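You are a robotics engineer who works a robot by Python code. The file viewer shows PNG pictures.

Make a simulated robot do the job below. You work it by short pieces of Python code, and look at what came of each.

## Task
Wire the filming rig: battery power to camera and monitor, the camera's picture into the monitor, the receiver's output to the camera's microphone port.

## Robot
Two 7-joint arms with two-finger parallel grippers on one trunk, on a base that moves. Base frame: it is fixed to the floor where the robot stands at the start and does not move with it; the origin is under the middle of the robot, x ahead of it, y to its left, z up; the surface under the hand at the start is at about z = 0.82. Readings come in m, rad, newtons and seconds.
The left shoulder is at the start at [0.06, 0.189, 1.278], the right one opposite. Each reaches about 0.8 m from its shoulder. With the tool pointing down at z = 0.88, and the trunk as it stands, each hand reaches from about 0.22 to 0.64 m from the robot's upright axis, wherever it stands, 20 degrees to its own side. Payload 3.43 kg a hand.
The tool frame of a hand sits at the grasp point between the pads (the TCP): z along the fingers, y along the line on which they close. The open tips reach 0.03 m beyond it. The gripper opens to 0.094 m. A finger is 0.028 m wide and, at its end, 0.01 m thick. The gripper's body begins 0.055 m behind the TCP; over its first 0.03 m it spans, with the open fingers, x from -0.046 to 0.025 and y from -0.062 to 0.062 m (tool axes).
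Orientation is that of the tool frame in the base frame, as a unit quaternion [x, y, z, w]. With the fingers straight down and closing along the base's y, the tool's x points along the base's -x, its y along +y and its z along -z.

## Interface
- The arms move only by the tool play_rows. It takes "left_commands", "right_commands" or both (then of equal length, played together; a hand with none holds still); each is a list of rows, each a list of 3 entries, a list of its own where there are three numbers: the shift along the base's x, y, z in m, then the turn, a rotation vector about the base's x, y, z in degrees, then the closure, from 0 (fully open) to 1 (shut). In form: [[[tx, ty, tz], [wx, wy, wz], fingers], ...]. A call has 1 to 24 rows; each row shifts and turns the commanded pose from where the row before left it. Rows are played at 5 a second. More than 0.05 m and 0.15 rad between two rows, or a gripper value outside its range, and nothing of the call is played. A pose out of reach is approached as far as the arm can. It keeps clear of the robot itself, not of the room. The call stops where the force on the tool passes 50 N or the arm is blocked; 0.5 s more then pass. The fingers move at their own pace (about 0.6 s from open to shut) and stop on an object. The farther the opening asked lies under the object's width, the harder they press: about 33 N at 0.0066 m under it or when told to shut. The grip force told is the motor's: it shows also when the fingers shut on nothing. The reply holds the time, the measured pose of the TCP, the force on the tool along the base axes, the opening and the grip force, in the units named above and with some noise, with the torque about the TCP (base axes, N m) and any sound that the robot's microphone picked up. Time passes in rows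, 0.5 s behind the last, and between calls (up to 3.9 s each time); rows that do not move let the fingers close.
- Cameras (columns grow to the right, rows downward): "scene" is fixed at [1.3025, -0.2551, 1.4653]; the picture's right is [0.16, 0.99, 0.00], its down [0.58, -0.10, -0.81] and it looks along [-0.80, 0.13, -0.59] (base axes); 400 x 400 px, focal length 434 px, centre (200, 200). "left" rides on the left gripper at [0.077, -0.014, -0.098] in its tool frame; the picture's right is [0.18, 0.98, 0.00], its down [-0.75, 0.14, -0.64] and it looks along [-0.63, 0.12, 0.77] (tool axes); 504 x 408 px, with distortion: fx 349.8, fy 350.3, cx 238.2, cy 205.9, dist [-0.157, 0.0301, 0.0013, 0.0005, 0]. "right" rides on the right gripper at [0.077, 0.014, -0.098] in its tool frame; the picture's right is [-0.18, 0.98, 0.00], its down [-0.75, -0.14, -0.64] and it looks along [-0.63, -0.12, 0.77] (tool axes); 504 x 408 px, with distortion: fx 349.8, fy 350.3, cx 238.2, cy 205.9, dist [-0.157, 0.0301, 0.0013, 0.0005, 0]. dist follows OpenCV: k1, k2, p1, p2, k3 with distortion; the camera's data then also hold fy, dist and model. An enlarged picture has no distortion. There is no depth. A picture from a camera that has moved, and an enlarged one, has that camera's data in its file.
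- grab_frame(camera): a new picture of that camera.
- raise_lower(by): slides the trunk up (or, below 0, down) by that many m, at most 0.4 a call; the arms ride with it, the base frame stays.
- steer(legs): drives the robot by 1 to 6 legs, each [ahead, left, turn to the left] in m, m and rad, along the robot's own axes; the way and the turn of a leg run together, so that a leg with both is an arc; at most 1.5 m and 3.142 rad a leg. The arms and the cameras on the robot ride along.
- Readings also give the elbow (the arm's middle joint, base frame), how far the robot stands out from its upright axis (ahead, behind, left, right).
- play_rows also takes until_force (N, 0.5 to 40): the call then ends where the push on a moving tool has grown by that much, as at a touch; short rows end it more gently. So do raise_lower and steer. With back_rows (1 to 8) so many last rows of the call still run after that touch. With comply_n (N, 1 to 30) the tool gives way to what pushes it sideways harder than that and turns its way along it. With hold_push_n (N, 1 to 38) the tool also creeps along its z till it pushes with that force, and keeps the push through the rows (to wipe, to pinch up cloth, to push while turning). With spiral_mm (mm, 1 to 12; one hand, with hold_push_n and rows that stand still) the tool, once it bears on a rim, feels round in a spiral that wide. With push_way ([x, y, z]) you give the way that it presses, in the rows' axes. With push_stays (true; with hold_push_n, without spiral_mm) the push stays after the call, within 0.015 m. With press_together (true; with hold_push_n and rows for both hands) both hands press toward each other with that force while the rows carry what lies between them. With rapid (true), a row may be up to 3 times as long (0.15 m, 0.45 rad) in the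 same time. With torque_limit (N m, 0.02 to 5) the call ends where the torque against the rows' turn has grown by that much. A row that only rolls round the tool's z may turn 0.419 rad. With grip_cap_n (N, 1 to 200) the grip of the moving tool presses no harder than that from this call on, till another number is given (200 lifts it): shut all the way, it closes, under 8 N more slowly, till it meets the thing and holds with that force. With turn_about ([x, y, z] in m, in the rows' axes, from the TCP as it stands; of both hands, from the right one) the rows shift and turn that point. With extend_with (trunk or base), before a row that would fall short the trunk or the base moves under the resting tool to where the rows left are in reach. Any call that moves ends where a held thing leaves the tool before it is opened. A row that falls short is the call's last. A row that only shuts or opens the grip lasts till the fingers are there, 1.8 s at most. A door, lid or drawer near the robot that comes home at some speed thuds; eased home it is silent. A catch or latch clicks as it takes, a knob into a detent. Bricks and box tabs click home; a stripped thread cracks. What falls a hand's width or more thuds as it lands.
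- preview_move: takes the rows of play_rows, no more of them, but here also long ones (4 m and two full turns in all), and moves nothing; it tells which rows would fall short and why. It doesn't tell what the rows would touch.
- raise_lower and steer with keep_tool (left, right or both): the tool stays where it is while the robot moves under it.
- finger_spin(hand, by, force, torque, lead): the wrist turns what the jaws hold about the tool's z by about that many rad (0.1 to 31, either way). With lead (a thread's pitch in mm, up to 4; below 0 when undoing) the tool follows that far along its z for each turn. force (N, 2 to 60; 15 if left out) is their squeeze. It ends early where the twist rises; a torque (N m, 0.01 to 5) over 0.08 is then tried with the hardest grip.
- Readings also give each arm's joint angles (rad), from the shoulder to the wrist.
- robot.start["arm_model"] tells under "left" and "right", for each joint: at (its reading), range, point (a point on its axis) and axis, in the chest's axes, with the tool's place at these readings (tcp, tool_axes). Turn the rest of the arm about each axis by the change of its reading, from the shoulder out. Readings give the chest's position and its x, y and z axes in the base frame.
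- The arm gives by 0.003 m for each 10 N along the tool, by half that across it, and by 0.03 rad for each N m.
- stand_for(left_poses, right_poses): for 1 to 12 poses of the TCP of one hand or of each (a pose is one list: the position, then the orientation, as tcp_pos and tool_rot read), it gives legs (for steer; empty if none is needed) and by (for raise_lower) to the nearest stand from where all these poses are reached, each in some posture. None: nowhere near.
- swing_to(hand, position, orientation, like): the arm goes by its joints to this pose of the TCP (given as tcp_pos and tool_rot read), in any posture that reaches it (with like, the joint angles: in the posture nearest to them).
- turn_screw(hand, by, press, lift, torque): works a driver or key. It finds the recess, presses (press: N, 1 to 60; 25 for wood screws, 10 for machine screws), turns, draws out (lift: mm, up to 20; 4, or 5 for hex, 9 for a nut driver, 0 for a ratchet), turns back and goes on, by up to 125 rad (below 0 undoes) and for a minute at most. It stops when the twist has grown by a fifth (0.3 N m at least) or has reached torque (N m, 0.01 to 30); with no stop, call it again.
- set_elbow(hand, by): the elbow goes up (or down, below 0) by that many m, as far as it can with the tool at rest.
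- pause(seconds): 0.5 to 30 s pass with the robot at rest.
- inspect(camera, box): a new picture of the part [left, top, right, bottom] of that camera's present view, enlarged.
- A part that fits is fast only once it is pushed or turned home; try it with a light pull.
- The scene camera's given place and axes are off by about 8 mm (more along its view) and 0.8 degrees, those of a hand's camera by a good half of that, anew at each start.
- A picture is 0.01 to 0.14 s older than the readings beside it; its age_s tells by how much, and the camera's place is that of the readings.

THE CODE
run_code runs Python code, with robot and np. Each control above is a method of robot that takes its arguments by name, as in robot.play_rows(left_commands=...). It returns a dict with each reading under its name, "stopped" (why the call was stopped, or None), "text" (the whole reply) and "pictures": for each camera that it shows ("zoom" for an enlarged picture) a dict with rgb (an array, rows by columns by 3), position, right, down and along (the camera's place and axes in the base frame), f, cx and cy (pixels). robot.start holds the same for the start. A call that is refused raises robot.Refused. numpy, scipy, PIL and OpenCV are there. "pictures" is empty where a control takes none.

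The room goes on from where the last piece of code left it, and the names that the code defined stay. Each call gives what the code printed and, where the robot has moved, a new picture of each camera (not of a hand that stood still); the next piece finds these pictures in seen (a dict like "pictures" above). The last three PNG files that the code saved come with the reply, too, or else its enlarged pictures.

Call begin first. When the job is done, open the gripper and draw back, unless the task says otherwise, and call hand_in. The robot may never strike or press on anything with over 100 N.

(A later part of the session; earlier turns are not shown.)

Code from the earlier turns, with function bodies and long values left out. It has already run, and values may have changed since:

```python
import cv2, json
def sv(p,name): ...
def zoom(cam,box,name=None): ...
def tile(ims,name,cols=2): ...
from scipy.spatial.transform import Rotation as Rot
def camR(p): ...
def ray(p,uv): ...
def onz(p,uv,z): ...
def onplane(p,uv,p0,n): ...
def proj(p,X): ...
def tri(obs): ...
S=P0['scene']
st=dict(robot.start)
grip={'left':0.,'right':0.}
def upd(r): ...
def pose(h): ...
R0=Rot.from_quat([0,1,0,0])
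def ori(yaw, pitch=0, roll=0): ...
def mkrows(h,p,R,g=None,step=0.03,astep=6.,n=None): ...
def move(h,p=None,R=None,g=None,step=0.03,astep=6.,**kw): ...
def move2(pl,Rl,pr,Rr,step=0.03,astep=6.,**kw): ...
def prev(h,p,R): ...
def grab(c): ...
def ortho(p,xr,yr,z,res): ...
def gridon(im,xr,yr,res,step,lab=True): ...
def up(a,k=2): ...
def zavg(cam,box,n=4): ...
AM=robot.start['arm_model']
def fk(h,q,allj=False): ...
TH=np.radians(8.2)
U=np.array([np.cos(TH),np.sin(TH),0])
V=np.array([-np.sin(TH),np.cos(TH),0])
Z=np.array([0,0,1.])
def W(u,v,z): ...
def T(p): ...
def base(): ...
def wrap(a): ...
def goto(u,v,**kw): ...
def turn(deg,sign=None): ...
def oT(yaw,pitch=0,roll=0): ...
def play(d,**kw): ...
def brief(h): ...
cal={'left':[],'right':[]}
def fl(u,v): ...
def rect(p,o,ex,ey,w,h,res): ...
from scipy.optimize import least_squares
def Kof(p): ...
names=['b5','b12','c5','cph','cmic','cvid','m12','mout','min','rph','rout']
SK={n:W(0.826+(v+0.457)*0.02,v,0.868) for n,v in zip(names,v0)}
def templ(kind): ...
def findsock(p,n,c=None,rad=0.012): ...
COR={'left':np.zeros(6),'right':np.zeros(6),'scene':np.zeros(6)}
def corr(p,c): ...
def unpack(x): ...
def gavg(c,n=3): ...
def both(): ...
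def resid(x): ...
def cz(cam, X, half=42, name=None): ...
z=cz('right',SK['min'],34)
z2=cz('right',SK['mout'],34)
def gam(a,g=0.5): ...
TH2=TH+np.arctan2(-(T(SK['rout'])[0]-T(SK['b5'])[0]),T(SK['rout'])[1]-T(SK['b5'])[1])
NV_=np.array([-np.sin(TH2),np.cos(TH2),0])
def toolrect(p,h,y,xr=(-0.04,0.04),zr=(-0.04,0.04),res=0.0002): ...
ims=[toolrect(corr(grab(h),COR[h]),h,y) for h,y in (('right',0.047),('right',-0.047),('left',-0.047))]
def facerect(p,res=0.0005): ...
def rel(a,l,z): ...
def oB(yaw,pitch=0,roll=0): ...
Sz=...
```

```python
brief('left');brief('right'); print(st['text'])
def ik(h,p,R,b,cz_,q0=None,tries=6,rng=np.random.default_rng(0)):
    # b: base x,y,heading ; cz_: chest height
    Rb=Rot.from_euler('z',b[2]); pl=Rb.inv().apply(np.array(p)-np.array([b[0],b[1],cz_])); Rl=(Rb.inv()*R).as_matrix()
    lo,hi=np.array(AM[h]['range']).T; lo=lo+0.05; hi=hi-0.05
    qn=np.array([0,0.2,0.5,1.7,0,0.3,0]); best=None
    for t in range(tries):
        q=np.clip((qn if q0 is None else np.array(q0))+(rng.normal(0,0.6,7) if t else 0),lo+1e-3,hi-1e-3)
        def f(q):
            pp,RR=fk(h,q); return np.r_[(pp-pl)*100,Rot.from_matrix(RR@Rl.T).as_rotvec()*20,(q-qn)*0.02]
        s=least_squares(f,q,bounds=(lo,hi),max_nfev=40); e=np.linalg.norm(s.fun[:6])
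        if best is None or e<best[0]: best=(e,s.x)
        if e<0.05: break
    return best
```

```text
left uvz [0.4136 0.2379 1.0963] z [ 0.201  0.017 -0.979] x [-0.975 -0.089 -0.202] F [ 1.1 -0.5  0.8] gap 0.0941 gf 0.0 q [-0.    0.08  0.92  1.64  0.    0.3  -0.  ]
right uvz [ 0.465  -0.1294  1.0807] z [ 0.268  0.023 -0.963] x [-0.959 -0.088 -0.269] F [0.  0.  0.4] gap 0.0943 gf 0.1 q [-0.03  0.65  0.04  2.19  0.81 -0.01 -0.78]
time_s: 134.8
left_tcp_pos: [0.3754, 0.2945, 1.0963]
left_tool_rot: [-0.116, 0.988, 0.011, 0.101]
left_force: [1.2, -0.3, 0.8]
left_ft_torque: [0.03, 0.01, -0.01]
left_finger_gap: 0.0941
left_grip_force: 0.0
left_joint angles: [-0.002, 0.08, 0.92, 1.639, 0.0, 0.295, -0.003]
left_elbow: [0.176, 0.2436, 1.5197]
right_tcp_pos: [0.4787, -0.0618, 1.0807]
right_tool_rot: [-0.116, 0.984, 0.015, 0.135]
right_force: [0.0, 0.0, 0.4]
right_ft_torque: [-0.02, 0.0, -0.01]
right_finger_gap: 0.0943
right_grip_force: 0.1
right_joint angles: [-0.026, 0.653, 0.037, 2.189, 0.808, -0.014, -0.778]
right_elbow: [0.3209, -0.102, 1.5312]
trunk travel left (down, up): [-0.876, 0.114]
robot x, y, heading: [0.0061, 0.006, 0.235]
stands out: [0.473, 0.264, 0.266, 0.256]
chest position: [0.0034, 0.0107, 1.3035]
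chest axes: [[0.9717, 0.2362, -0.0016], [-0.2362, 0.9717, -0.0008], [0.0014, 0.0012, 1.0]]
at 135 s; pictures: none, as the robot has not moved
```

```python
class Short(Exception): pass
def arrived(h,p,R,tol=0.004,atol=2.):
    p1,R1=pose(h)
    e=0 if p is None else np.linalg.norm(p1-p); a=0 if R is None else np.degrees((R*R1.inv()).magnitude())
    if e>tol or a>atol:
        brief(h); raise Short('%s short by %.4f m %.1f deg'%(h,e,a))
def move(h,p=None,R=None,g=None,step=0.03,astep=6.,check=True,**kw):
    r=play({h:mkrows(h,p,R,g,step,astep)},**kw)
    if check and 'until_force' not in kw: arrived(h,p,R)
    return r
def move2(pl,Rl,pr,Rr,step=0.03,astep=6.,**kw):
    n=max(len(mkrows('left',pl,Rl,None,step,astep)),len(mkrows('right',pr,Rr,None,step,astep)))
    r=play({'left':mkrows('left',pl,Rl,n=n),'right':mkrows('right',pr,Rr,n=n)},**kw)
    arrived('left',pl,Rl);arrived('right',pr,Rr); return r
def swing(h,p,R,like=None):
    kw={} if like is None else {'like':[float(a) for a in like]}
    r=upd(robot.swing_to(hand=h,position=[float(a) for a in p],orientation=[float(a) for a in R.as_quat()],**kw))
    if r['stopped']: print('STOPPED',r['stopped'])
    brief(h); return r
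QN=[0,0.0,0.4,2.05,0,0.65,0]
swing('right',rel(0.38,-0.19,1.16),oB(0),QN); swing('left',rel(0.38,0.19,1.16),oB(0),QN)
r=turn(0); r=goto(0.05,0.08)
r=upd(robot.raise_lower(by=-0.12))
r=move2(W(0.56,0.20,0.98),oT(-20,-15),W(0.52,-0.04,0.98),oT(35,-10))
brief('left');brief('right')
```

```text
right uvz [ 0.4026 -0.1489  1.1598] z [-0.002 -0.002 -1.   ] x [-0.995 -0.095  0.002] F [-0.  -0.2 -0.3] gap 0.0943 gf 0.0 q [ 0.02  0.23  0.26  2.07 -0.    0.58 -0.02]
left uvz [0.3686 0.2292 1.1625] z [ 0.  0. -1.] x [-0.996 -0.091 -0.   ] F [ 1.  -0.8 -0.2] gap 0.0941 gf 0.0 q [-0.01  0.05  0.63  1.84  0.    0.62  0.01]
base uv [0.0037 0.0083] hd -0.1 stopped None
base uv [0.0509 0.0852] hd 0.5 stopped None
TXT ['left hand out of reach, approached as far as the arm can: row 6 (row 6: joint 6 at its end (1 is at the shoulder); short by 0.005 m and 0.017 rad)']
left uvz [0.5379 0.2133 0.9914] z [-0.204  0.064 -0.977] x [-0.938  0.271  0.214] F [-0.3 -0.8 -0.1] gap 0.0941 gf 0.1 q [-0.15  0.77  0.23  1.4  -0.04  0.96 -0.1 ]
Traceback (most recent call last):
  File "code21", line 25, in <module>
    r=move2(W(0.56,0.20,0.98),oT(-20,-15),W(0.52,-0.04,0.98),oT(35,-10))
  File "code21", line 15, in move2
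    arrived('left',pl,Rl);arrived('right',pr,Rr); return r
    ~~~~~~~^^^^^^^^^^^^^^
  File "code21", line 7, in arrived
    brief(h); raise Short('%s short by %.4f m %.1f deg'%(h,e,a))
              ^^^^^^^^^^^^^^^^^^^^^^^^^^^^^^^^^^^^^^^^^^^^^^^^^^
Short: left short by 0.0282 m 4.7 deg
at 145 s; pictures: scene, right, left
```

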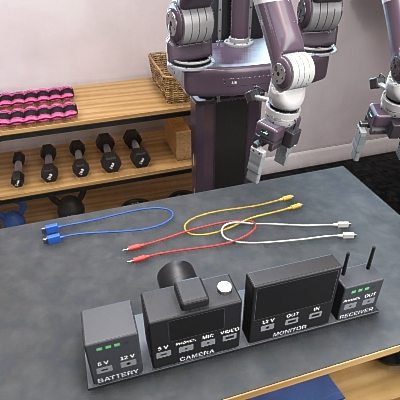

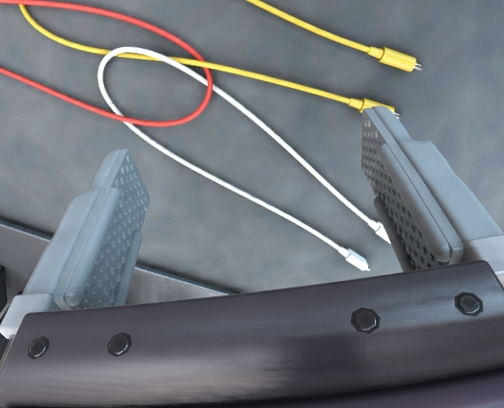

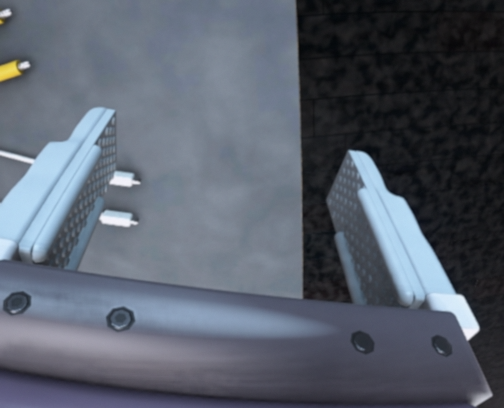

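```python
r=move2(W(0.56,0.16,0.95),oT(-15,-5),W(0.55,-0.03,0.93),oT(70,-5))
c=W(0.612,0.108,0.826)
zl=cz('left',c,60); zr=cz('right',c,60); zs=cz('scene',c,34)
tile([zl,zr,zs],'a.png',3)
```

```text
at 147 s; pictures: scene, right, left, a.png
```

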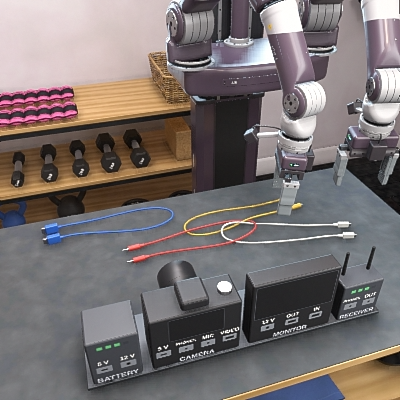

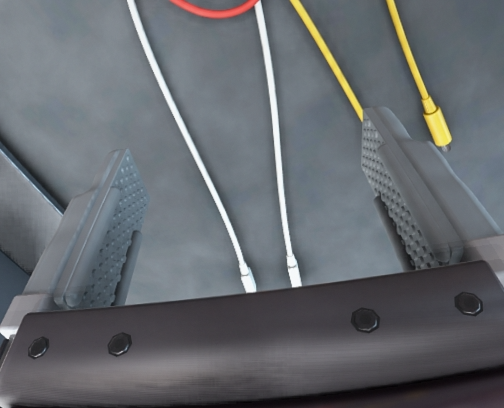

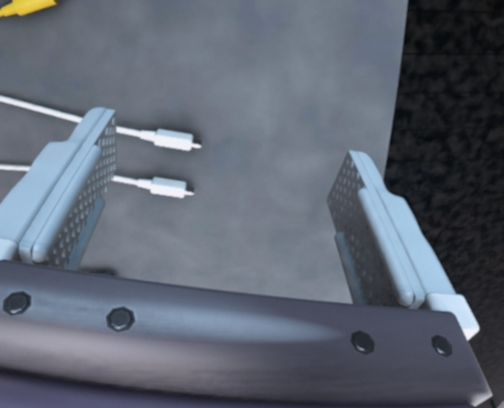

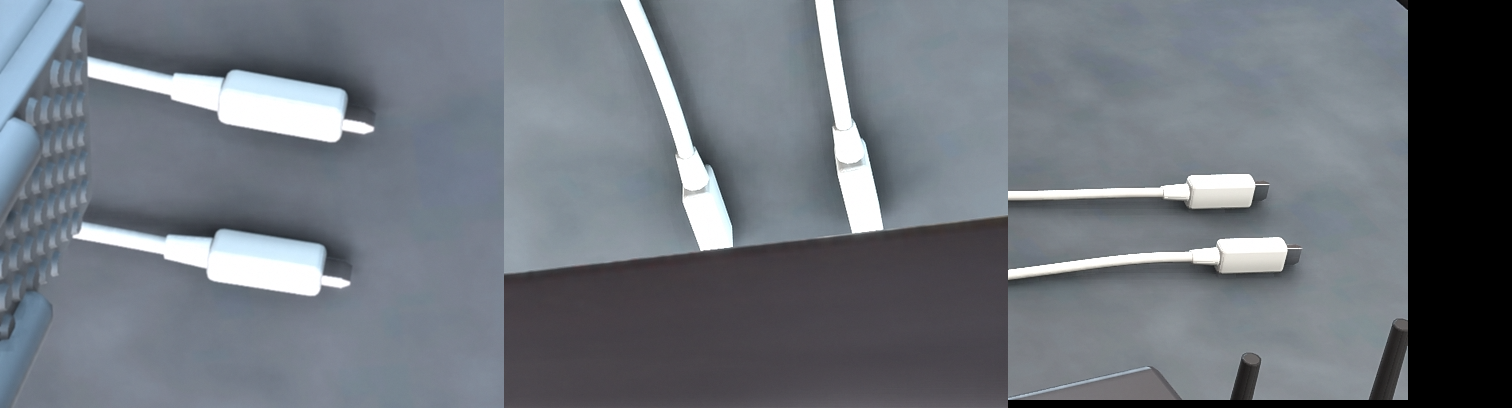

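```python
def touch(h,u,v,yaw=0):
    move(h,W(u,v,0.862),oT(yaw),g=0.85)
    p,R=pose(h); print('pre',T(p))
    r=play({h:[[[0,0,-0.001],[0,0,0],grip[h]]]*20},until_force=2.5)
    upd(robot.pause(seconds=0.5)); brief(h)
    move(h,pose(h)[0]+Z*0.03,None,step=0.01)
move('left',W(0.53,0.20,0.92),oT(0),g=0.85)
touch('left',0.53,0.20)
move('left',W(0.50,0.27,1.0),oT(0))
move('right',W(0.54,0.04,0.93),oT(60),g=0.85)
touch('right',0.535,0.07,80)
```

```text
pre [0.5302 0.1982 0.8613]
TXT ["stopped in row 12 (left hand): the force on the tool changed by as much as was asked; the commanded pose now lies on the row's line, as far along as the tool got"]
STOPPED: stopped in row 12 (left hand): the force on the tool changed by as much as was asked; the commanded pose now lies on the row's line, as far along as the tool got
left uvz [0.5317 0.1998 0.8505] z [ 0.002  0.004 -1.   ] x [-1.    -0.005 -0.002] F [0.9 0.2 0.8] gap 0.0141 gf 0.0 q [-0.17  0.92  0.42  1.41 -0.01  0.39  0.18]
pre [0.5331 0.0731 0.861 ]
TXT ["stopped in row 12 (right hand): the force on the tool changed by as much as was asked; the commanded pose now lies on the row's line, as far along as the tool got"]
STOPPED: stopped in row 12 (right hand): the force on the tool changed by as much as was asked; the commanded pose now lies on the row's line, as far along as the tool got
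right uvz [0.5323 0.0714 0.8496] z [ 0.001 -0.002 -1.   ] x [-0.176 -0.984  0.001] F [-1.8  0.5  1.3] gap 0.014 gf 0.1 q [-0.4   0.96  0.45  1.22 -0.    0.52 -0.99]
at 164 s; pictures: scene, right, left
```

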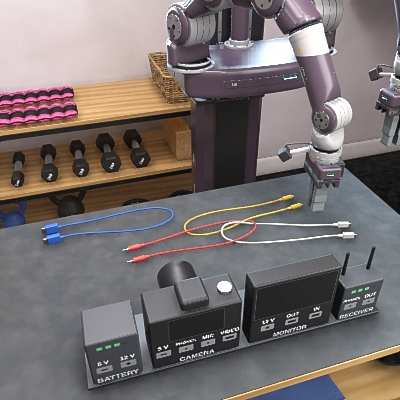

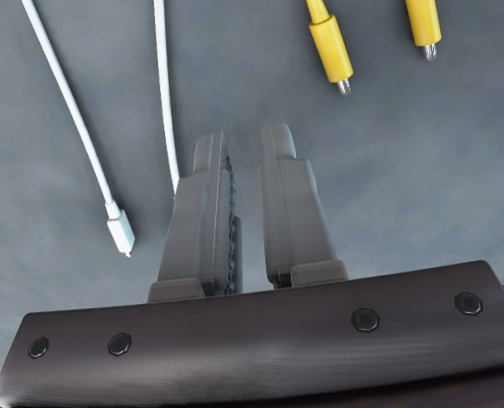

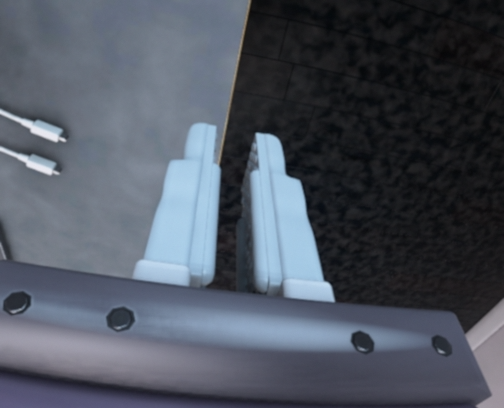

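```python
zr2=cz('right',W(0.635,0.10,0.826),45); zl2=cz('left',c,45)
pR,RR=pose('right')
zg=cz('scene',pR+Z*0.04,50)
tile([zr2,zl2,zg],'a.png',3)
print('wh near relief end',T(tri([(zl,(173,86)),(zr,(842-504,126))])[0]),'far',T(tri([(zl,(166,246)),(zr,(685-504,151))])[0]))
```

```text
wh near relief end [0.5807 0.0951 0.8262] far [0.6192 0.0839 0.8255]
at 164 s; pictures: a.png
```

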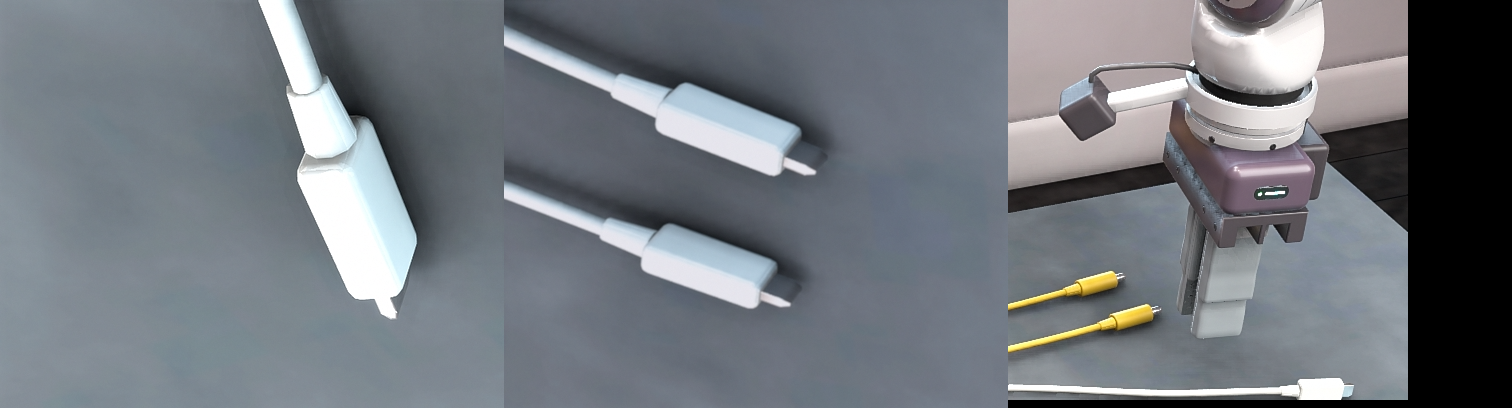

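```python
def topview(p,c,z,half=0.04,res=0.0002,grid=0.01):
    # up = +u, left = +v
    t=T(c); n=int(2*half/res); o=W(t[0]+half,t[1]+half,z)
    im=rect(p,o,-V,-U,n,n,res)
    for a in np.arange(np.ceil((t[0]-half)/grid)*grid,t[0]+half,grid):
        j=int(round((t[0]+half-a)/res))
        if j<n: im[j,::5]=(0,255,0); cv2.putText(im,'%.2f'%a,(0,j),0,0.33,(0,255,0))
    for a in np.arange(np.ceil((t[1]-half)/grid)*grid,t[1]+half,grid):
        i=int(round((t[1]+half-a)/res))
        if i<n: im[::5,i]=(0,255,0); cv2.putText(im,'%.2f'%a,(i,9),0,0.33,(0,255,0))
    return im
tile([topview(zl,W(0.60,0.11,0),0.832),topview(zl2,W(0.60,0.11,0),0.832),topview(zr2,W(0.60,0.11,0),0.832)],'a.png',3)
```

```text
at 164 s; pictures: a.png
```

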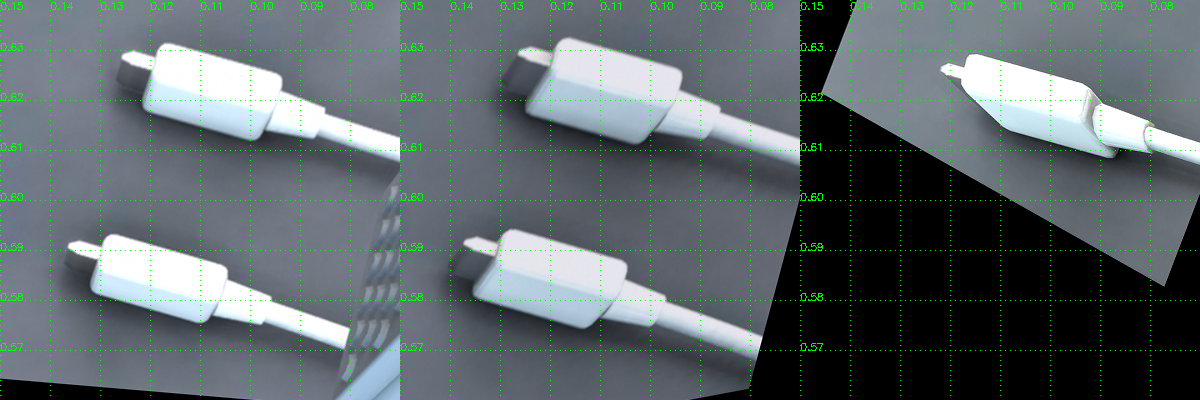

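```python
from scipy import ndimage as ndi
from scipy.spatial import ConvexHull
DIM={'white':dict(k='box',L=0.024,W=0.012,T=0.007,tl=0.0065,tw=0.0083,tt=0.0025,r1=0.0034,r2=0.0027,rl=0.010),
     'blue':dict(k='box',L=0.030,W=0.021,T=0.010,tl=0.010,tw=0.014,tt=0.0045,r1=0.0034,r2=0.0027,rl=0.010),
     'yellow':dict(k='cyl',L=0.024,W=0.011,T=0.011,tl=0.009,tw=0.0055,tt=0.0055,r1=0.0034,r2=0.0027,rl=0.010),
     'red':dict(k='cyl',L=0.025,W=0.010,T=0.010,tl=0.014,tw=0.0035,tt=0.0035,r1=0.0034,r2=0.0027,rl=0.010)}
ang=np.linspace(0,2*np.pi,24,endpoint=False)
def ring(a,r): return np.c_[np.full(24,a),r*np.cos(ang),r*np.sin(ang)]
_s=np.array([[x,y,z] for x in(-1,0,1) for y in(-1,0,1) for z in(-1,0,1) if (x,y,z)!=(0,0,0)],float); _s/=np.linalg.norm(_s,axis=1)[:,None]
def boxp(a0,a1,w,t,r=0.):
    c=np.array([[a,y,z] for a in(a0+r,a1-r) for y in(-w/2+r,w/2-r) for z in(-t/2+r,t/2-r)])
    return c if r==0 else (c[:,None]+r*_s[None]).reshape(-1,3)
def parts(d):
    if d['k']=='box': b=boxp(-d['L'],0,d['W'],d['T'],0.0013); t=boxp(0,d['tl'],d['tw'],d['tt'])
    else:
        r=d['W']/2; b=np.r_[ring(0,r-0.0005),ring(-0.0005,r),ring(-d['L']+0.0005,r),ring(-d['L'],r-0.0005)]; t=np.r_[ring(0,d['tw']/2),ring(d['tl'],d['tw']/2)]
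    return [b,np.r_[ring(-d['L'],d['r1']),ring(-d['L']-d['rl'],d['r2'])],t]
def seg(p,col):
    a=cv2.GaussianBlur(p['rgb'],(0,0),0.8).astype(np.float32); r,g,b=a[...,0],a[...,1],a[...,2]
    if col=='white': return a.min(2)>p.get('thr',160)
    if col=='yellow': return (np.minimum(r,g*1.2)-b)>45
    if col=='red': return (r-np.maximum(g,b))>40
    if col=='blue': return ((b-r)>60)
def sdf(m): return np.where(m,-(ndi.distance_transform_edt(m)-0.5),ndi.distance_transform_edt(~m)-0.5)
def occl(p,X):
    # True where a finger or the gripper body hides X
    hid=np.zeros(len(X),bool); o=p['position']
    for t,M,gap in p.get('hands',[]):
        A=(o-t)@M; B=(X-t)@M; D=B-A; D[abs(D)<1e-9]=1e-9; g=gap/2
        bxs=[((-0.05,-0.064,-0.12),(0.027,0.064,-0.053))]
        for s in(-1,1):
            for x,y1,z0,z1 in((0.0155,0.012,0.005,0.0315),(0.019,0.019,-0.06,0.011)):
                ys=sorted((s*(g-0.0005),s*(g+y1))); bxs.append(((-x,ys[0],z0),(x,ys[1],z1)))
        for lo,hi in bxs:
            t0=(np.array(lo)-A)/D; t1=(np.array(hi)-A)/D
            tn=np.minimum(t0,t1).max(1); tf=np.maximum(t0,t1).min(1)
            hid|=(tn<tf)&(tn<1.0)&(tf>0)
    return hid
def tag(p):
    p['hands']=[(pose(h)[0],pose(h)[1].as_matrix(),st[h+'_finger_gap']) for h in('left','right')]; return p
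def contour(p,ps,o,M):
    hs=[];uvs=[]
    for P_ in ps:
        uv=proj(p,o+P_@M.T); h=ConvexHull(uv); hs.append(h); uvs.append(uv)
    out=[]
    for k in(0,1):
        v=hs[k].vertices
        for i,j in zip(v,np.roll(v,-1)):
            n=max(1,int(np.linalg.norm(uvs[k][i]-uvs[k][j])/3))
            if n==1 and i%3: continue
            for s in (np.arange(n)+0.5)/n:
                q=uvs[k][i]*(1-s)+uvs[k][j]*s
                if any((hs[m].equations[:,:2]@q+hs[m].equations[:,2]).max()<2 for m in range(3) if m!=k): continue
                out.append((k,i,j,s))
    if not out: return out
    X=np.array([o+M@(ps[k][i]*(1-s)+ps[k][j]*s) for k,i,j,s in out]); uv=proj(p,X); H,Wd=p['rgb'].shape[:2]
    ok=~occl(p,X)&(uv[:,0]>2)&(uv[:,0]<Wd-3)&(uv[:,1]>2)&(uv[:,1]<H-3)
    return [c for c,k in zip(out,ok) if k]
def fitplug(views,col,o,M,free=(),prior=(0.01,0.01,0.01,0.3,0.3,0.3),its=6,frames=None,shift=0.0004):
    # o,M: pose of the plug (in world, or in frames[i]=(t,R) if given); each view may shift a little
    d=dict(DIM[col]); SD=[sdf(seg(p,col)) for p in views]; nv=len(views)
    frames=frames or [(np.zeros(3),np.eye(3))]*nv
    x=np.r_[np.zeros(6),np.zeros(3*nv),[d[k] for k in free]]
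    def un(x):
        dd=dict(d); dd.update(zip(free,x[6+3*nv:]))
        if dd['k']=='cyl': dd['T']=dd['W']
        return o+M@x[:3],M@Rot.from_rotvec(x[3:6]).as_matrix(),dd,x[6:6+3*nv].reshape(-1,3)
    for it in range(its):
        oo,MM,dd,sh=un(x); ps=parts(dd)
        CS=[contour(p,ps,f[0]+f[1]@oo+s,f[1]@MM) for p,f,s in zip(views,frames,sh)]
        def res(x):
            oo,MM,dd,sh=un(x); ps=parts(dd); out=[]
            for p,sd,cs,f,s_ in zip(views,SD,CS,frames,sh):
                if not cs: continue
                X=np.array([ps[k][i]*(1-s)+ps[k][j]*s for k,i,j,s in cs])@(f[1]@MM).T+f[0]+f[1]@oo+s_
                uv=proj(p,X); sc=np.linalg.norm(X[0]-p['position'])/p['f']
                e=ndi.map_coordinates(sd,[uv[:,1],uv[:,0]],order=1,mode='nearest')*sc/0.0002
                c=[8,4,2,1,1,1,1,1,1,1][it]
                out.append(np.sign(e)*c*np.sqrt(np.log1p((e/c)**2))*0.5)
            return np.concatenate(out+[x[:6]/np.array(prior),sh.ravel()/shift])
        s=least_squares(res,x,x_scale=np.r_[[.001]*3,[.05]*3,[.001]*(len(x)-6)],diff_step=None,max_nfev=12); x=s.x
    oo,MM,dd,sh=un(x); ims=[]
    for p,f,s_ in zip(views,frames,sh): ims.append(overlay(p,dd,f[0]+f[1]@oo+s_,f[1]@MM))
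    print('fit: pts',[len(c) for c in CS],'rms mm %.2f'%(np.sqrt(np.mean(s.fun**2))*0.4),'shifts mm',np.round(sh*1000,1).tolist(),{k:round(float(dd[k]),4) for k in free})
    return oo,MM,dd,ims
def overlay(p,d,o,M,crop=130):
    im=p['rgb'].copy()
    for P_ in parts(d):
        uv=proj(p,o+P_@M.T); h=ConvexHull(uv).vertices
        cv2.polylines(im,[np.round(uv[h]*16).astype(np.int32)],True,(255,0,255),1,cv2.LINE_AA,4)
    u,v=proj(p,o-M[:,0]*0.012)[0]; H,Wd=im.shape[:2]
    u=int(np.clip(u,crop,Wd-crop));v=int(np.clip(v,crop,H-crop))
    return im[v-crop:v+crop,u-crop:u+crop]
def plugM(head,roll=0):
    # head: degrees from +u ; roll 0: wide side flat
    return (Rot.from_euler('z',TH+np.radians(head))*Rot.from_euler('x',roll,degrees=True)).as_matrix()
def pinfo(o,M):
    a=T(M[:,0]); print('front',T(o),'head %.1f pitch %.1f roll %.1f'%(np.degrees(np.arctan2(a[1],a[0])),np.degrees(np.arcsin(a[2])),np.degrees(np.arctan2(M[2,1],M[2,2]))))
wf=fitplug([zl,zl2,zr2],'white',W(0.627,0.118,0.826),plugM(76,90),free=('L','W','T','r1','r2','rl'),shift=0.001); pinfo(*wf[:2])
wn=fitplug([zl,zl2],'white',W(0.589,0.129,0.826),plugM(74,90),shift=0.001); pinfo(*wn[:2])
tile(wf[3]+wn[3],'a.png',5)
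```

```text
fit: pts [100, 108, 139] rms mm 0.17 shifts mm [[-0.2, -0.1, 0.5], [1.2, 0.4, 0.4], [-1.1, -0.3, -0.9]] {'L': 0.0236, 'W': 0.0098, 'T': 0.0084, 'r1': 0.0036, 'r2': 0.0027, 'rl': 0.0109}
front [0.6274 0.1176 0.8277] head 75.4 pitch 2.4 roll 102.3
fit: pts [112, 121] rms mm 0.13 shifts mm [[-0.3, -0.6, 0.9], [0.3, 0.6, -0.8]] {}
front [0.5873 0.1309 0.8328] head 73.9 pitch 0.1 roll 93.3
at 164 s; pictures: a.png
```

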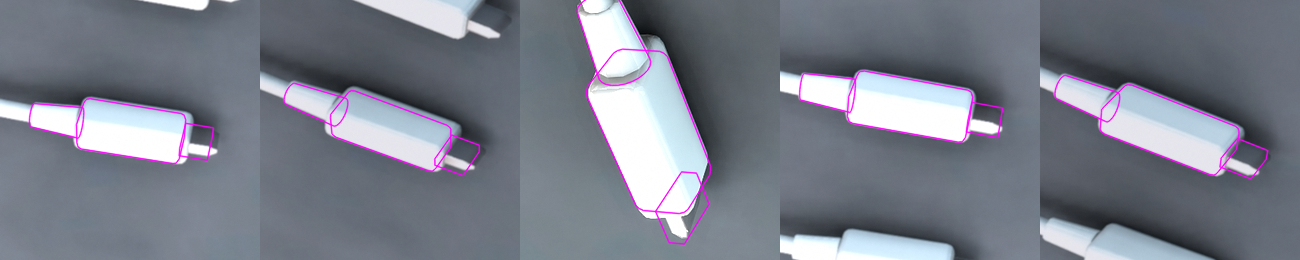

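```python
def seg(p,col):
    a=cv2.GaussianBlur(p['rgb'],(0,0),0.8).astype(np.float32); r,g,b=a[...,0],a[...,1],a[...,2]
    if col=='white':
        m=a.mean(2); return m>p.get('thr',np.median(m)+28)
    if col=='yellow': return (np.minimum(r,g*1.2)-b)>40
    if col=='red': return (r-np.maximum(g,b))>35
    if col=='blue': return ((b-r)>60)
TAB=(0.01,0.0002,0.01,0.01,0.3,0.01)
box=None
for i,dz in enumerate([0,0,0,0.002,-0.002,0.002,-0.002,0.002,-0.002]):
    play({'right':[[list(U*dz),[0,0,0],grip['right']]]})
    p=corr(grab('right'),COR['right']); m=seg(p,'yellow'); m[:,380:]=0; m[:10]=0
    m=ndi.binary_opening(m,np.ones((3,3))); ys,xs=np.nonzero(m[50:100]); 
    X=onz(p,(xs.mean(),ys.mean()+50),0.8255)
    print(dz,T(pose('right')[0]),T(p['position']),round(xs.mean(),2),round(ys.mean(),2),T(X))
wf=fitplug([zl,zl2,zr2],'white',W(0.627,0.118,0.826),plugM(76,90),free=('L','W','T','r1','r2','rl'),shift=0.001,prior=TAB); pinfo(*wf[:2])
DIM['white']=wf[2]
wn=fitplug([zl,zl2],'white',W(0.589,0.129,0.826),plugM(74,90),shift=0.001,prior=TAB); pinfo(*wn[:2])
tile(wf[3]+wn[3],'a.png',5)
```

```text
TXT ['left_mean force: [0.18, 0.31, -0.33]', 'right_mean force: [-0.11, 0.13, -0.11]']
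0 [0.532  0.0706 0.8794] [ 0.5082 -0.004   0.9745] 336.75 14.54 [0.4839 0.0542 0.8255]
TXT ['left_mean force: [-0.21, -0.28, 0.23]', 'right_mean force: [0.15, 0.55, -0.3]']
0 [0.5319 0.0706 0.8794] [ 0.508  -0.004   0.9746] 336.41 14.54 [0.4839 0.0542 0.8255]
TXT ['left_mean force: [0.2, 0.21, -0.09]', 'right_mean force: [-0.16, -0.13, -0.21]']
0 [0.5319 0.0707 0.8794] [ 0.5081 -0.004   0.9745] 336.59 14.55 [0.4839 0.0542 0.8255]
0.002 [0.5351 0.0716 0.8803] [ 0.511  -0.002   0.9756] 339.56 13.11 [0.4854 0.0563 0.8255]
-0.002 [0.5343 0.0723 0.8788] [ 0.5106 -0.0041  0.9746] 339.22 13.6 [0.4852 0.054  0.8255]
0.002 [0.5354 0.0716 0.8795] [ 0.5122 -0.0019  0.9739] 341.32 13.01 [0.4862 0.0564 0.8255]
-0.002 [0.5331 0.072  0.881 ] [ 0.5101 -0.0028  0.9746] 337.76 12.74 [0.4852 0.0549 0.8255]
0.002 [0.5355 0.0718 0.8792] [ 0.5121 -0.0021  0.9759] 340.66 12.72 [0.4857 0.056  0.8255]
-0.002 [0.5337 0.0713 0.8799] [ 0.51   -0.0034  0.9744] 336.04 13.66 [0.4861 0.0542 0.8255]
fit: pts [105, 112, 141] rms mm 0.11 shifts mm [[-0.2, 0.1, 0.7], [1.2, -0.1, 0.4], [-1.0, -0.0, -0.8]] {'L': 0.025, 'W': 0.0113, 'T': 0.0084, 'r1': 0.0036, 'r2': 0.0028, 'rl': 0.0104}
front [0.6284 0.1184 0.826 ] head 74.1 pitch -0.1 roll 90.1
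fit: pts [116, 125] rms mm 0.09 shifts mm [[-0.5, -0.0, 0.6], [0.5, 0.0, 0.6]] {}
front [0.5905 0.1294 0.826 ] head 73.8 pitch -0.1 roll 90.3
at 168 s; pictures: scene, a.png
```

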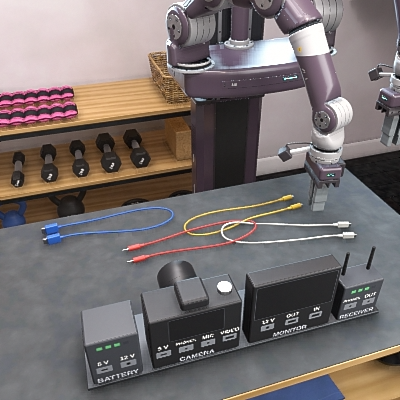

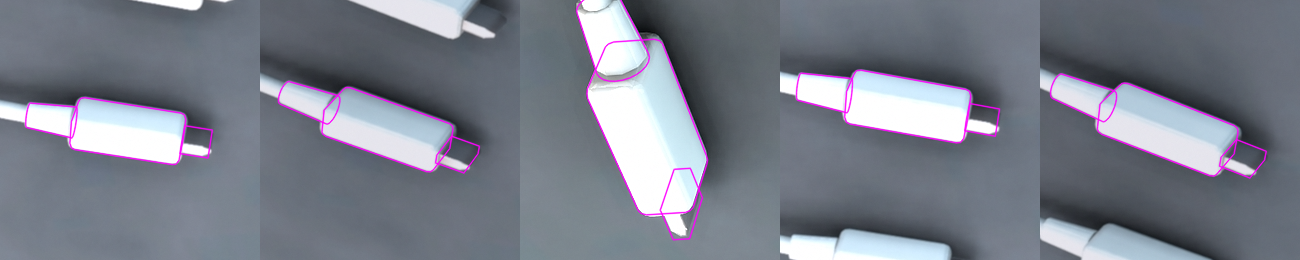

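```python
DIM['white'].update(L=0.025,W=0.012,T=0.008)
def cl(gap): return float(np.clip(1-gap/0.0942,0,1))
def frameR(M,lean,roll=0):
    # tool orientation for a plug frame M (a,w,t): closing along w when roll=0, fingers along -t leaning toward +a
    return Rot.from_matrix(M)*Rot.from_euler('x',roll,degrees=True)*Rot.from_euler('y',-lean,degrees=True)*R0
def tcp_for(o,M,R,back,depth):
    # finger centre line crosses the plug axis 'back' behind the body's front, 'depth' from the finger tips
    return o-M[:,0]*back-R.as_matrix()[:,2]*(0.03-depth)
Ho=W(0.53,0.085,1.0); HM=plugM(0,45)
RA=frameR(HM,0,-90); RB=frameR(HM,20,0)
print(T(RA.as_matrix()[:,2]),T(RB.as_matrix()[:,2]))
pA=tcp_for(Ho,HM,RA,-0.007,0.005); pB=tcp_for(Ho,HM,RB,0.027,0.008)
for h,p,R in(('left',pA,RA),('right',pB,RB)): print(ik(h,p,R,base(),st['chest position'][2]))
move('right',W(0.53,0.0,0.95),None)
move('right',pB-RB.as_matrix()[:,2]*0.06,RB,g=cl(0.026))
move('left',pA,RA,g=cl(0.008))
prev('right',pB,RB)
```

```text
[-0.     -0.7071 -0.7071] [ 0.342   0.6645 -0.6645]
(np.float64(0.00015498004272944505), array([-0.0704,  0.6635,  0.3592,  1.5339,  1.1054,  0.9099, -0.7969]))
(np.float64(0.00203975150956224), array([-0.1102,  0.0426,  1.1314,  1.5136,  1.7048,  0.6757, -1.2784]))
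every row is in reach
at 175 s; pictures: scene, right, left
```

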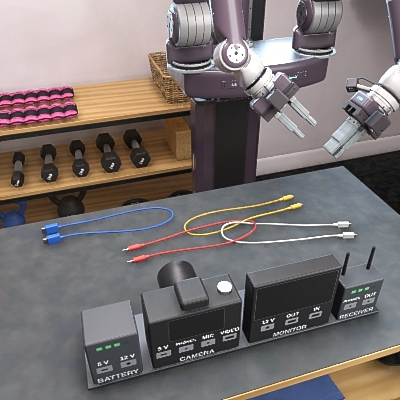

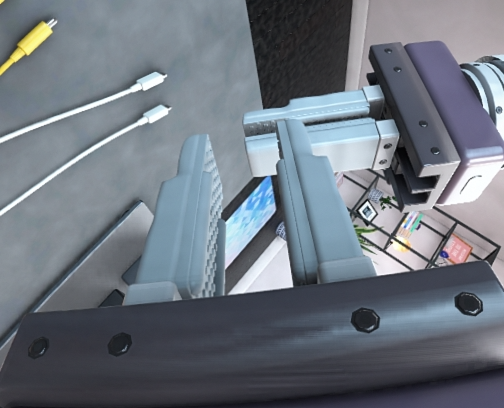

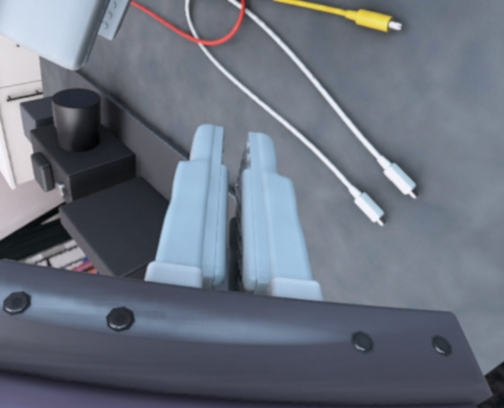

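```python
r=move('right',pB,RB,step=0.01,until_force=3)
brief('right');brief('left'); print(T(pB))
tile([cz('scene',Ho,34),cz('left',Ho,80),cz('right',Ho,80)],'a.png',3)
```

```text
right uvz [0.4951 0.0705 1.0142] z [ 0.339  0.663 -0.668] x [-0.941  0.241 -0.238] F [0.3 0.5 0.5] gap 0.0261 gf 0.1 q [-0.13  0.17  0.9   1.69  1.81  0.68 -1.4 ]
left uvz [0.5368 0.102  1.0175] z [ 0.003 -0.704 -0.711] x [-1.     0.001 -0.004] F [-1.1  0.2  0.2] gap 0.0086 gf 0.0 q [-0.06  0.59  0.47  1.48  1.09  0.92 -0.78]
[0.4955 0.0704 1.0146]
at 178 s; pictures: scene, right, a.png
```

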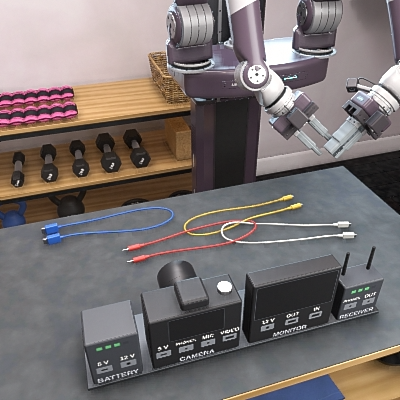

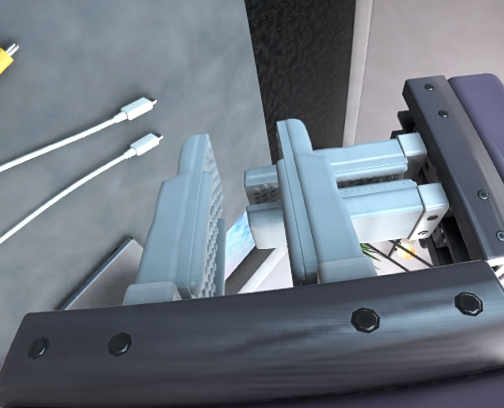

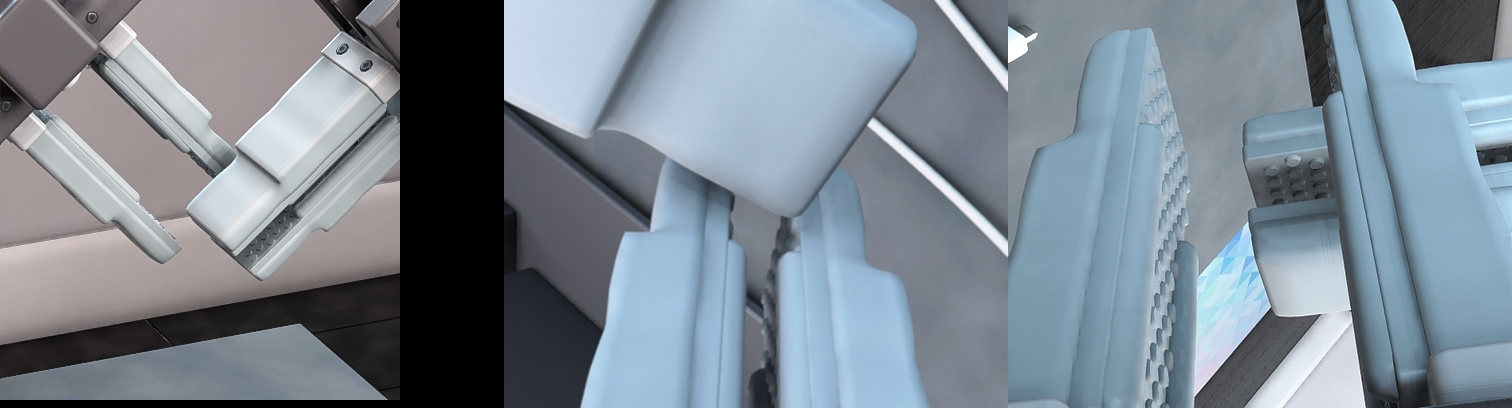

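```python
move('right',pB-RB.as_matrix()[:,2]*0.08,RB)
move('right',W(0.50,-0.14,1.05),oT(0,10))
# scene calibration
so=[]
for n in names:
    uv,s,X=findsock(Sz[n],n,rad=0.025)
    if s>0.8: so.append((Sz[n],uv,SK[n]))
zs0=dict(zs)
for w_ in(wf,wn):
    f=fitplug([zs0],'white',w_[0]+np.array([-0.012,-0.004,0])*0,w_[1],shift=0.02,prior=(1e-5,)*6,its=1) if False else None
m=ndi.binary_opening(seg(zs,'white'),np.ones((23,23))); lab,nl=ndi.label(m); cs=ndi.center_of_mass(m,lab,range(1,nl+1)); print(len(so),cs)
cs=sorted(cs)
for w_,c_ in zip((wn,wf),cs): so.append((zs,np.array(c_[::-1]),w_[0]-w_[1][:,0]*0.0125))
def rs(c): return np.r_[np.concatenate([(proj(corr(p,c),X)[0]-uv)/1.5 for p,uv,X in so]),c/np.array([.008,.008,.015,.014,.014,.014])]
s=least_squares(rs,np.zeros(6),x_scale=0.01); print(s.x,np.round(s.fun[:-6]*1.5,1)); COR['scene']=s.x
def Aframe(o,M,over=0.0075):
    # pick-up of an upright plug by its nose
    a=M[:,0].copy(); a[2]=0; a/=np.linalg.norm(a); R=ori(np.degrees(np.arctan2(a[1],a[0])))
    p=o+a*(0.014-over); p[2]=0.8512
    return p,R
p,R=Aframe(*wf[:2])
move('left',p+Z*0.10,R,g=cl(0.024)); move('left',p+Z*0.022,R)
z1=tag(cz('left',wf[0],60)); z2=tag(cz('scene',wf[0],34))
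f=fitplug([z1,z2],'white',wf[0],wf[1],prior=TAB,shift=0.001); pinfo(*f[:2]); tile([z1,z2]+f[3],'a.png',4); brief('left'); print(T(p))
```

```text
11 [(np.float64(190.10237014624306), np.float64(213.03883005547152)), (np.float64(254.28944866920153), np.float64(243.69961977186313))]
[ 0.005   0.0013  0.0033  0.015  -0.0109  0.0109] [ 0.2 -0.3  0.  -0.2 -0.2 -0.3 -0.2 -0.1 -0.1 -0.   0.1  0.2  0.1  0.4  0.3  0.4  0.1  0.3 -0.1  0.   0.3 -0.1 -0.1 -0.  -0.7 -0.6]
fit: pts [160, 57] rms mm 0.16 shifts mm [[0.3, 0.7, 1.1], [-0.3, -0.7, -0.3]] {}
front [0.6289 0.1186 0.826 ] head 74.2 pitch -0.2 roll 90.0
left uvz [0.63   0.1241 0.8726] z [ 0.003  0.002 -1.   ] x [-0.271 -0.962 -0.003] F [0.1 0.2 0.1] gap 0.0236 gf 0.2 q [-0.28  1.28  0.06  0.97 -0.    0.82  1.57]
[0.6302 0.1247 0.8512]
at 186 s; pictures: scene, right, left
```

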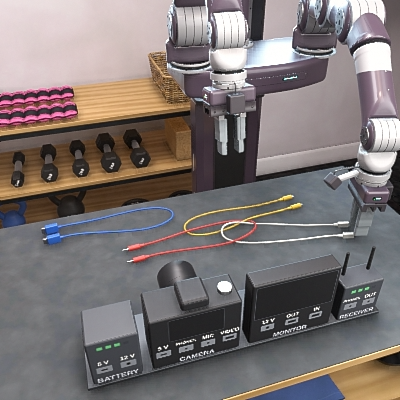

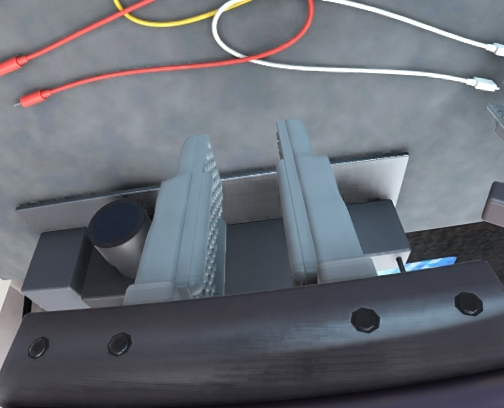

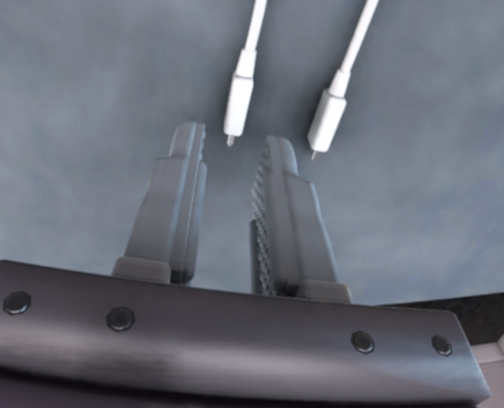

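```python
p,R=Aframe(*f[:2])
r=move('left',p,R,step=0.004,until_force=4); brief('left')
play({'left':[[[0,0,0],[0,0,0],cl(0.014)]]})
play({'left':[[[0,0,0],[0,0,0],1.0]]*2}); brief('left')
z1=tag(cz('left',wf[0],50)); z2=tag(cz('scene',wf[0],34)); tile([z1,z2],'a.png',2)
```

```text
left uvz [0.6314 0.1246 0.8519] z [-0.001 -0.003 -1.   ] x [-0.274 -0.962  0.003] F [-0.9  0.3 -0.6] gap 0.0236 gf 0.0 q [-0.27  1.35  0.05  0.92  0.    0.82  1.56]
TXT ['left_mean force: [0.26, -0.03, -0.21]', 'right_mean force: [0.3, -0.39, 0.06]']
TXT ['left_mean force: [-0.19, 0.13, 0.23]', 'right_mean force: [0.02, -0.12, 0.03]']
left uvz [0.6309 0.1245 0.8517] z [-0.001 -0.003 -1.   ] x [-0.274 -0.962  0.003] F [ 0.1 -1.  -0.2] gap 0.0067 gf 33.0 q [-0.28  1.35  0.05  0.92  0.    0.82  1.56]
at 189 s; pictures: scene, left, a.png
```

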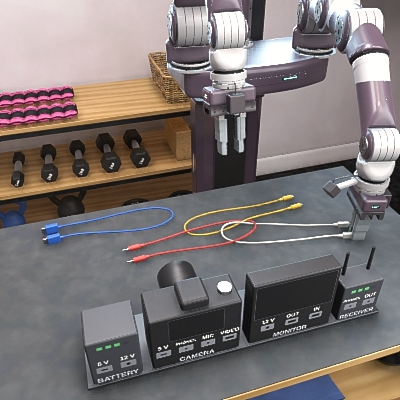

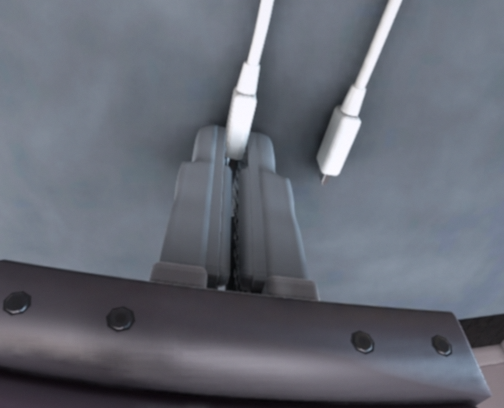

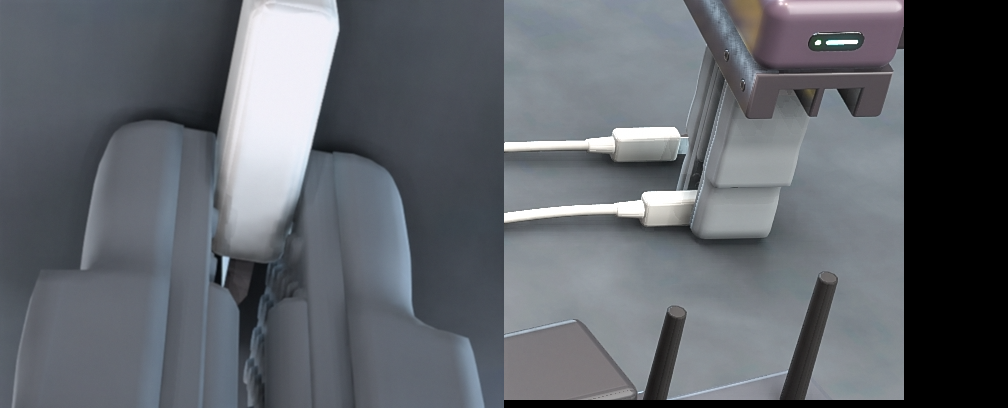

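```python
def to_tool(h,o,M):
    t,R=pose(h); Rm=R.as_matrix(); return Rm.T@(o-t),Rm.T@M
def to_world(h,ot,Mt):
    t,R=pose(h); Rm=R.as_matrix(); return t+Rm@ot,Rm@Mt
def tool_for(ot,Mt,o,M):
    Rm=M@Mt.T; return o-Rm@ot,Rot.from_matrix(Rm)
held={}
held['left']=to_tool('left',f[0],f[1]); print(held['left'])
p,R=pose('left')
move('left',p+Z*0.03-V*0.005,R,step=0.01)
move('left',W(0.59,0.10,0.95),oT(45),step=0.02,astep=5)
brief('left')
```

```text
(array([0.0062, 0.0004, 0.0257]), array([[-1.    , -0.0015, -0.0014],
       [ 0.0014,  0.0003, -1.    ],
       [ 0.0015, -1.    , -0.0003]]))
left uvz [0.5892 0.0996 0.9492] z [-0.007  0.002 -1.   ] x [-0.71  -0.704  0.004] F [-0.3 -0.5 -0.7] gap 0.0067 gf 32.9 q [-0.35  0.98  0.12  1.24  0.    0.81  1.12]
at 192 s; pictures: scene, left
```

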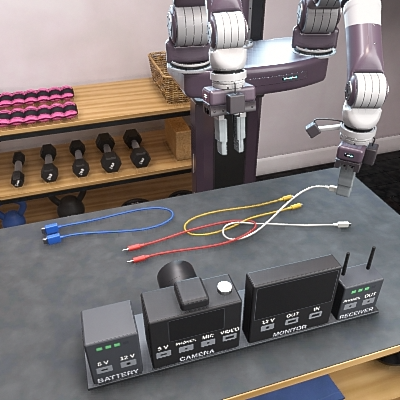

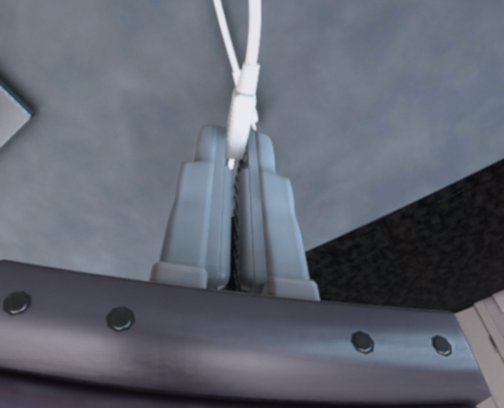

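```python
def ho_poses(Ho,head,roll=45,lean=20,back=0.0265,depth=0.0085,A='left'):
    # HM: plug frame in which the taking hand closes along w
    HM=plugM(head,roll if A=='left' else -roll)
    RA=frameR(HM,0,-90 if A=='left' else 90); RB=frameR(HM,lean,0)
    return HM,tcp_for(Ho,HM,RA,-0.0065,0.0045),RA,tcp_for(Ho,HM,RB,back,depth),RB
for u_,head,roll in[(0.60,0,45),(0.60,20,45),(0.60,40,45),(0.60,40,55),(0.56,40,55),(0.60,60,60)]:
    HM,pA,RA,pB,RB=ho_poses(W(u_,0.09,0.96),head,roll)
    print(u_,head,roll,[ (round(e,2),q.round(2)) for e,q in(ik('left',pA,RA,base(),st['chest position'][2]),ik('right',pB,RB,base(),st['chest position'][2]))])
```

```text
0.6 0 45 [(np.float64(0.9), array([-0.06,  1.16, -0.21,  1.53,  1.06,  0.91, -0.72])), (np.float64(0.0), array([-0.1 ,  0.4 ,  0.99,  1.23,  1.63,  0.67, -1.19]))]
0.6 20 45 [(np.float64(0.0), array([-0.07,  0.63,  0.7 ,  1.19,  1.29,  0.74, -0.65])), (np.float64(0.0), array([-0.03,  0.75,  0.51,  1.32,  1.24,  0.89, -1.16]))]
0.6 40 45 [(np.float64(0.0), array([-0.15,  0.3 ,  1.18,  1.03,  1.59,  0.49, -0.58])), (np.float64(0.0), array([-0.01,  1.07,  0.14,  1.2 , -2.22, -1.16,  2.03]))]
0.6 40 55 [(np.float64(0.0), array([-0.2 ,  0.41,  0.9 ,  1.17,  1.18,  0.4 , -0.16])), (np.float64(0.0), array([ 0.02,  1.2 ,  0.12,  1.07, -2.17, -1.35,  2.08]))]
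0.56 40 55 [(np.float64(0.0), array([-0.22,  0.24,  1.06,  1.25,  1.33,  0.37, -0.31])), (np.float64(0.0), array([ 0.02,  1.05,  0.2 ,  1.29, -2.13, -1.26,  1.94]))]
0.6 60 60 [(np.float64(0.0), array([-0.31,  0.45,  0.73,  1.35,  0.83,  0.15,  0.55])), (np.float64(1.1), array([-0.01,  1.77, -0.22,  0.34, -2.28, -1.89,  2.32]))]
at 192 s; pictures: none, as the robot has not moved
```

```python
Ho=W(0.59,0.09,0.96)
HM,pA,RA,pB,RB=ho_poses(Ho,15)
move('left',pA,RA,step=0.02,astep=5)
move('right',pB-RB.as_matrix()[:,2]*0.09+Z*0.03,RB,g=cl(0.03))
move('right',pB-RB.as_matrix()[:,2]*0.04,RB)
o,M=to_world('left',*held['left']); pinfo(o,M)
vs=[tag(cz('left',o-M[:,0]*0.015,70)),tag(cz('right',o-M[:,0]*0.015,60)),tag(cz('scene',o,34))]
tile(vs,'a.png',3)
```

```text
front [0.5905 0.0911 0.9615] head 15.1 pitch 0.0 roll 44.7
at 199 s; pictures: scene, right, left, a.png
```

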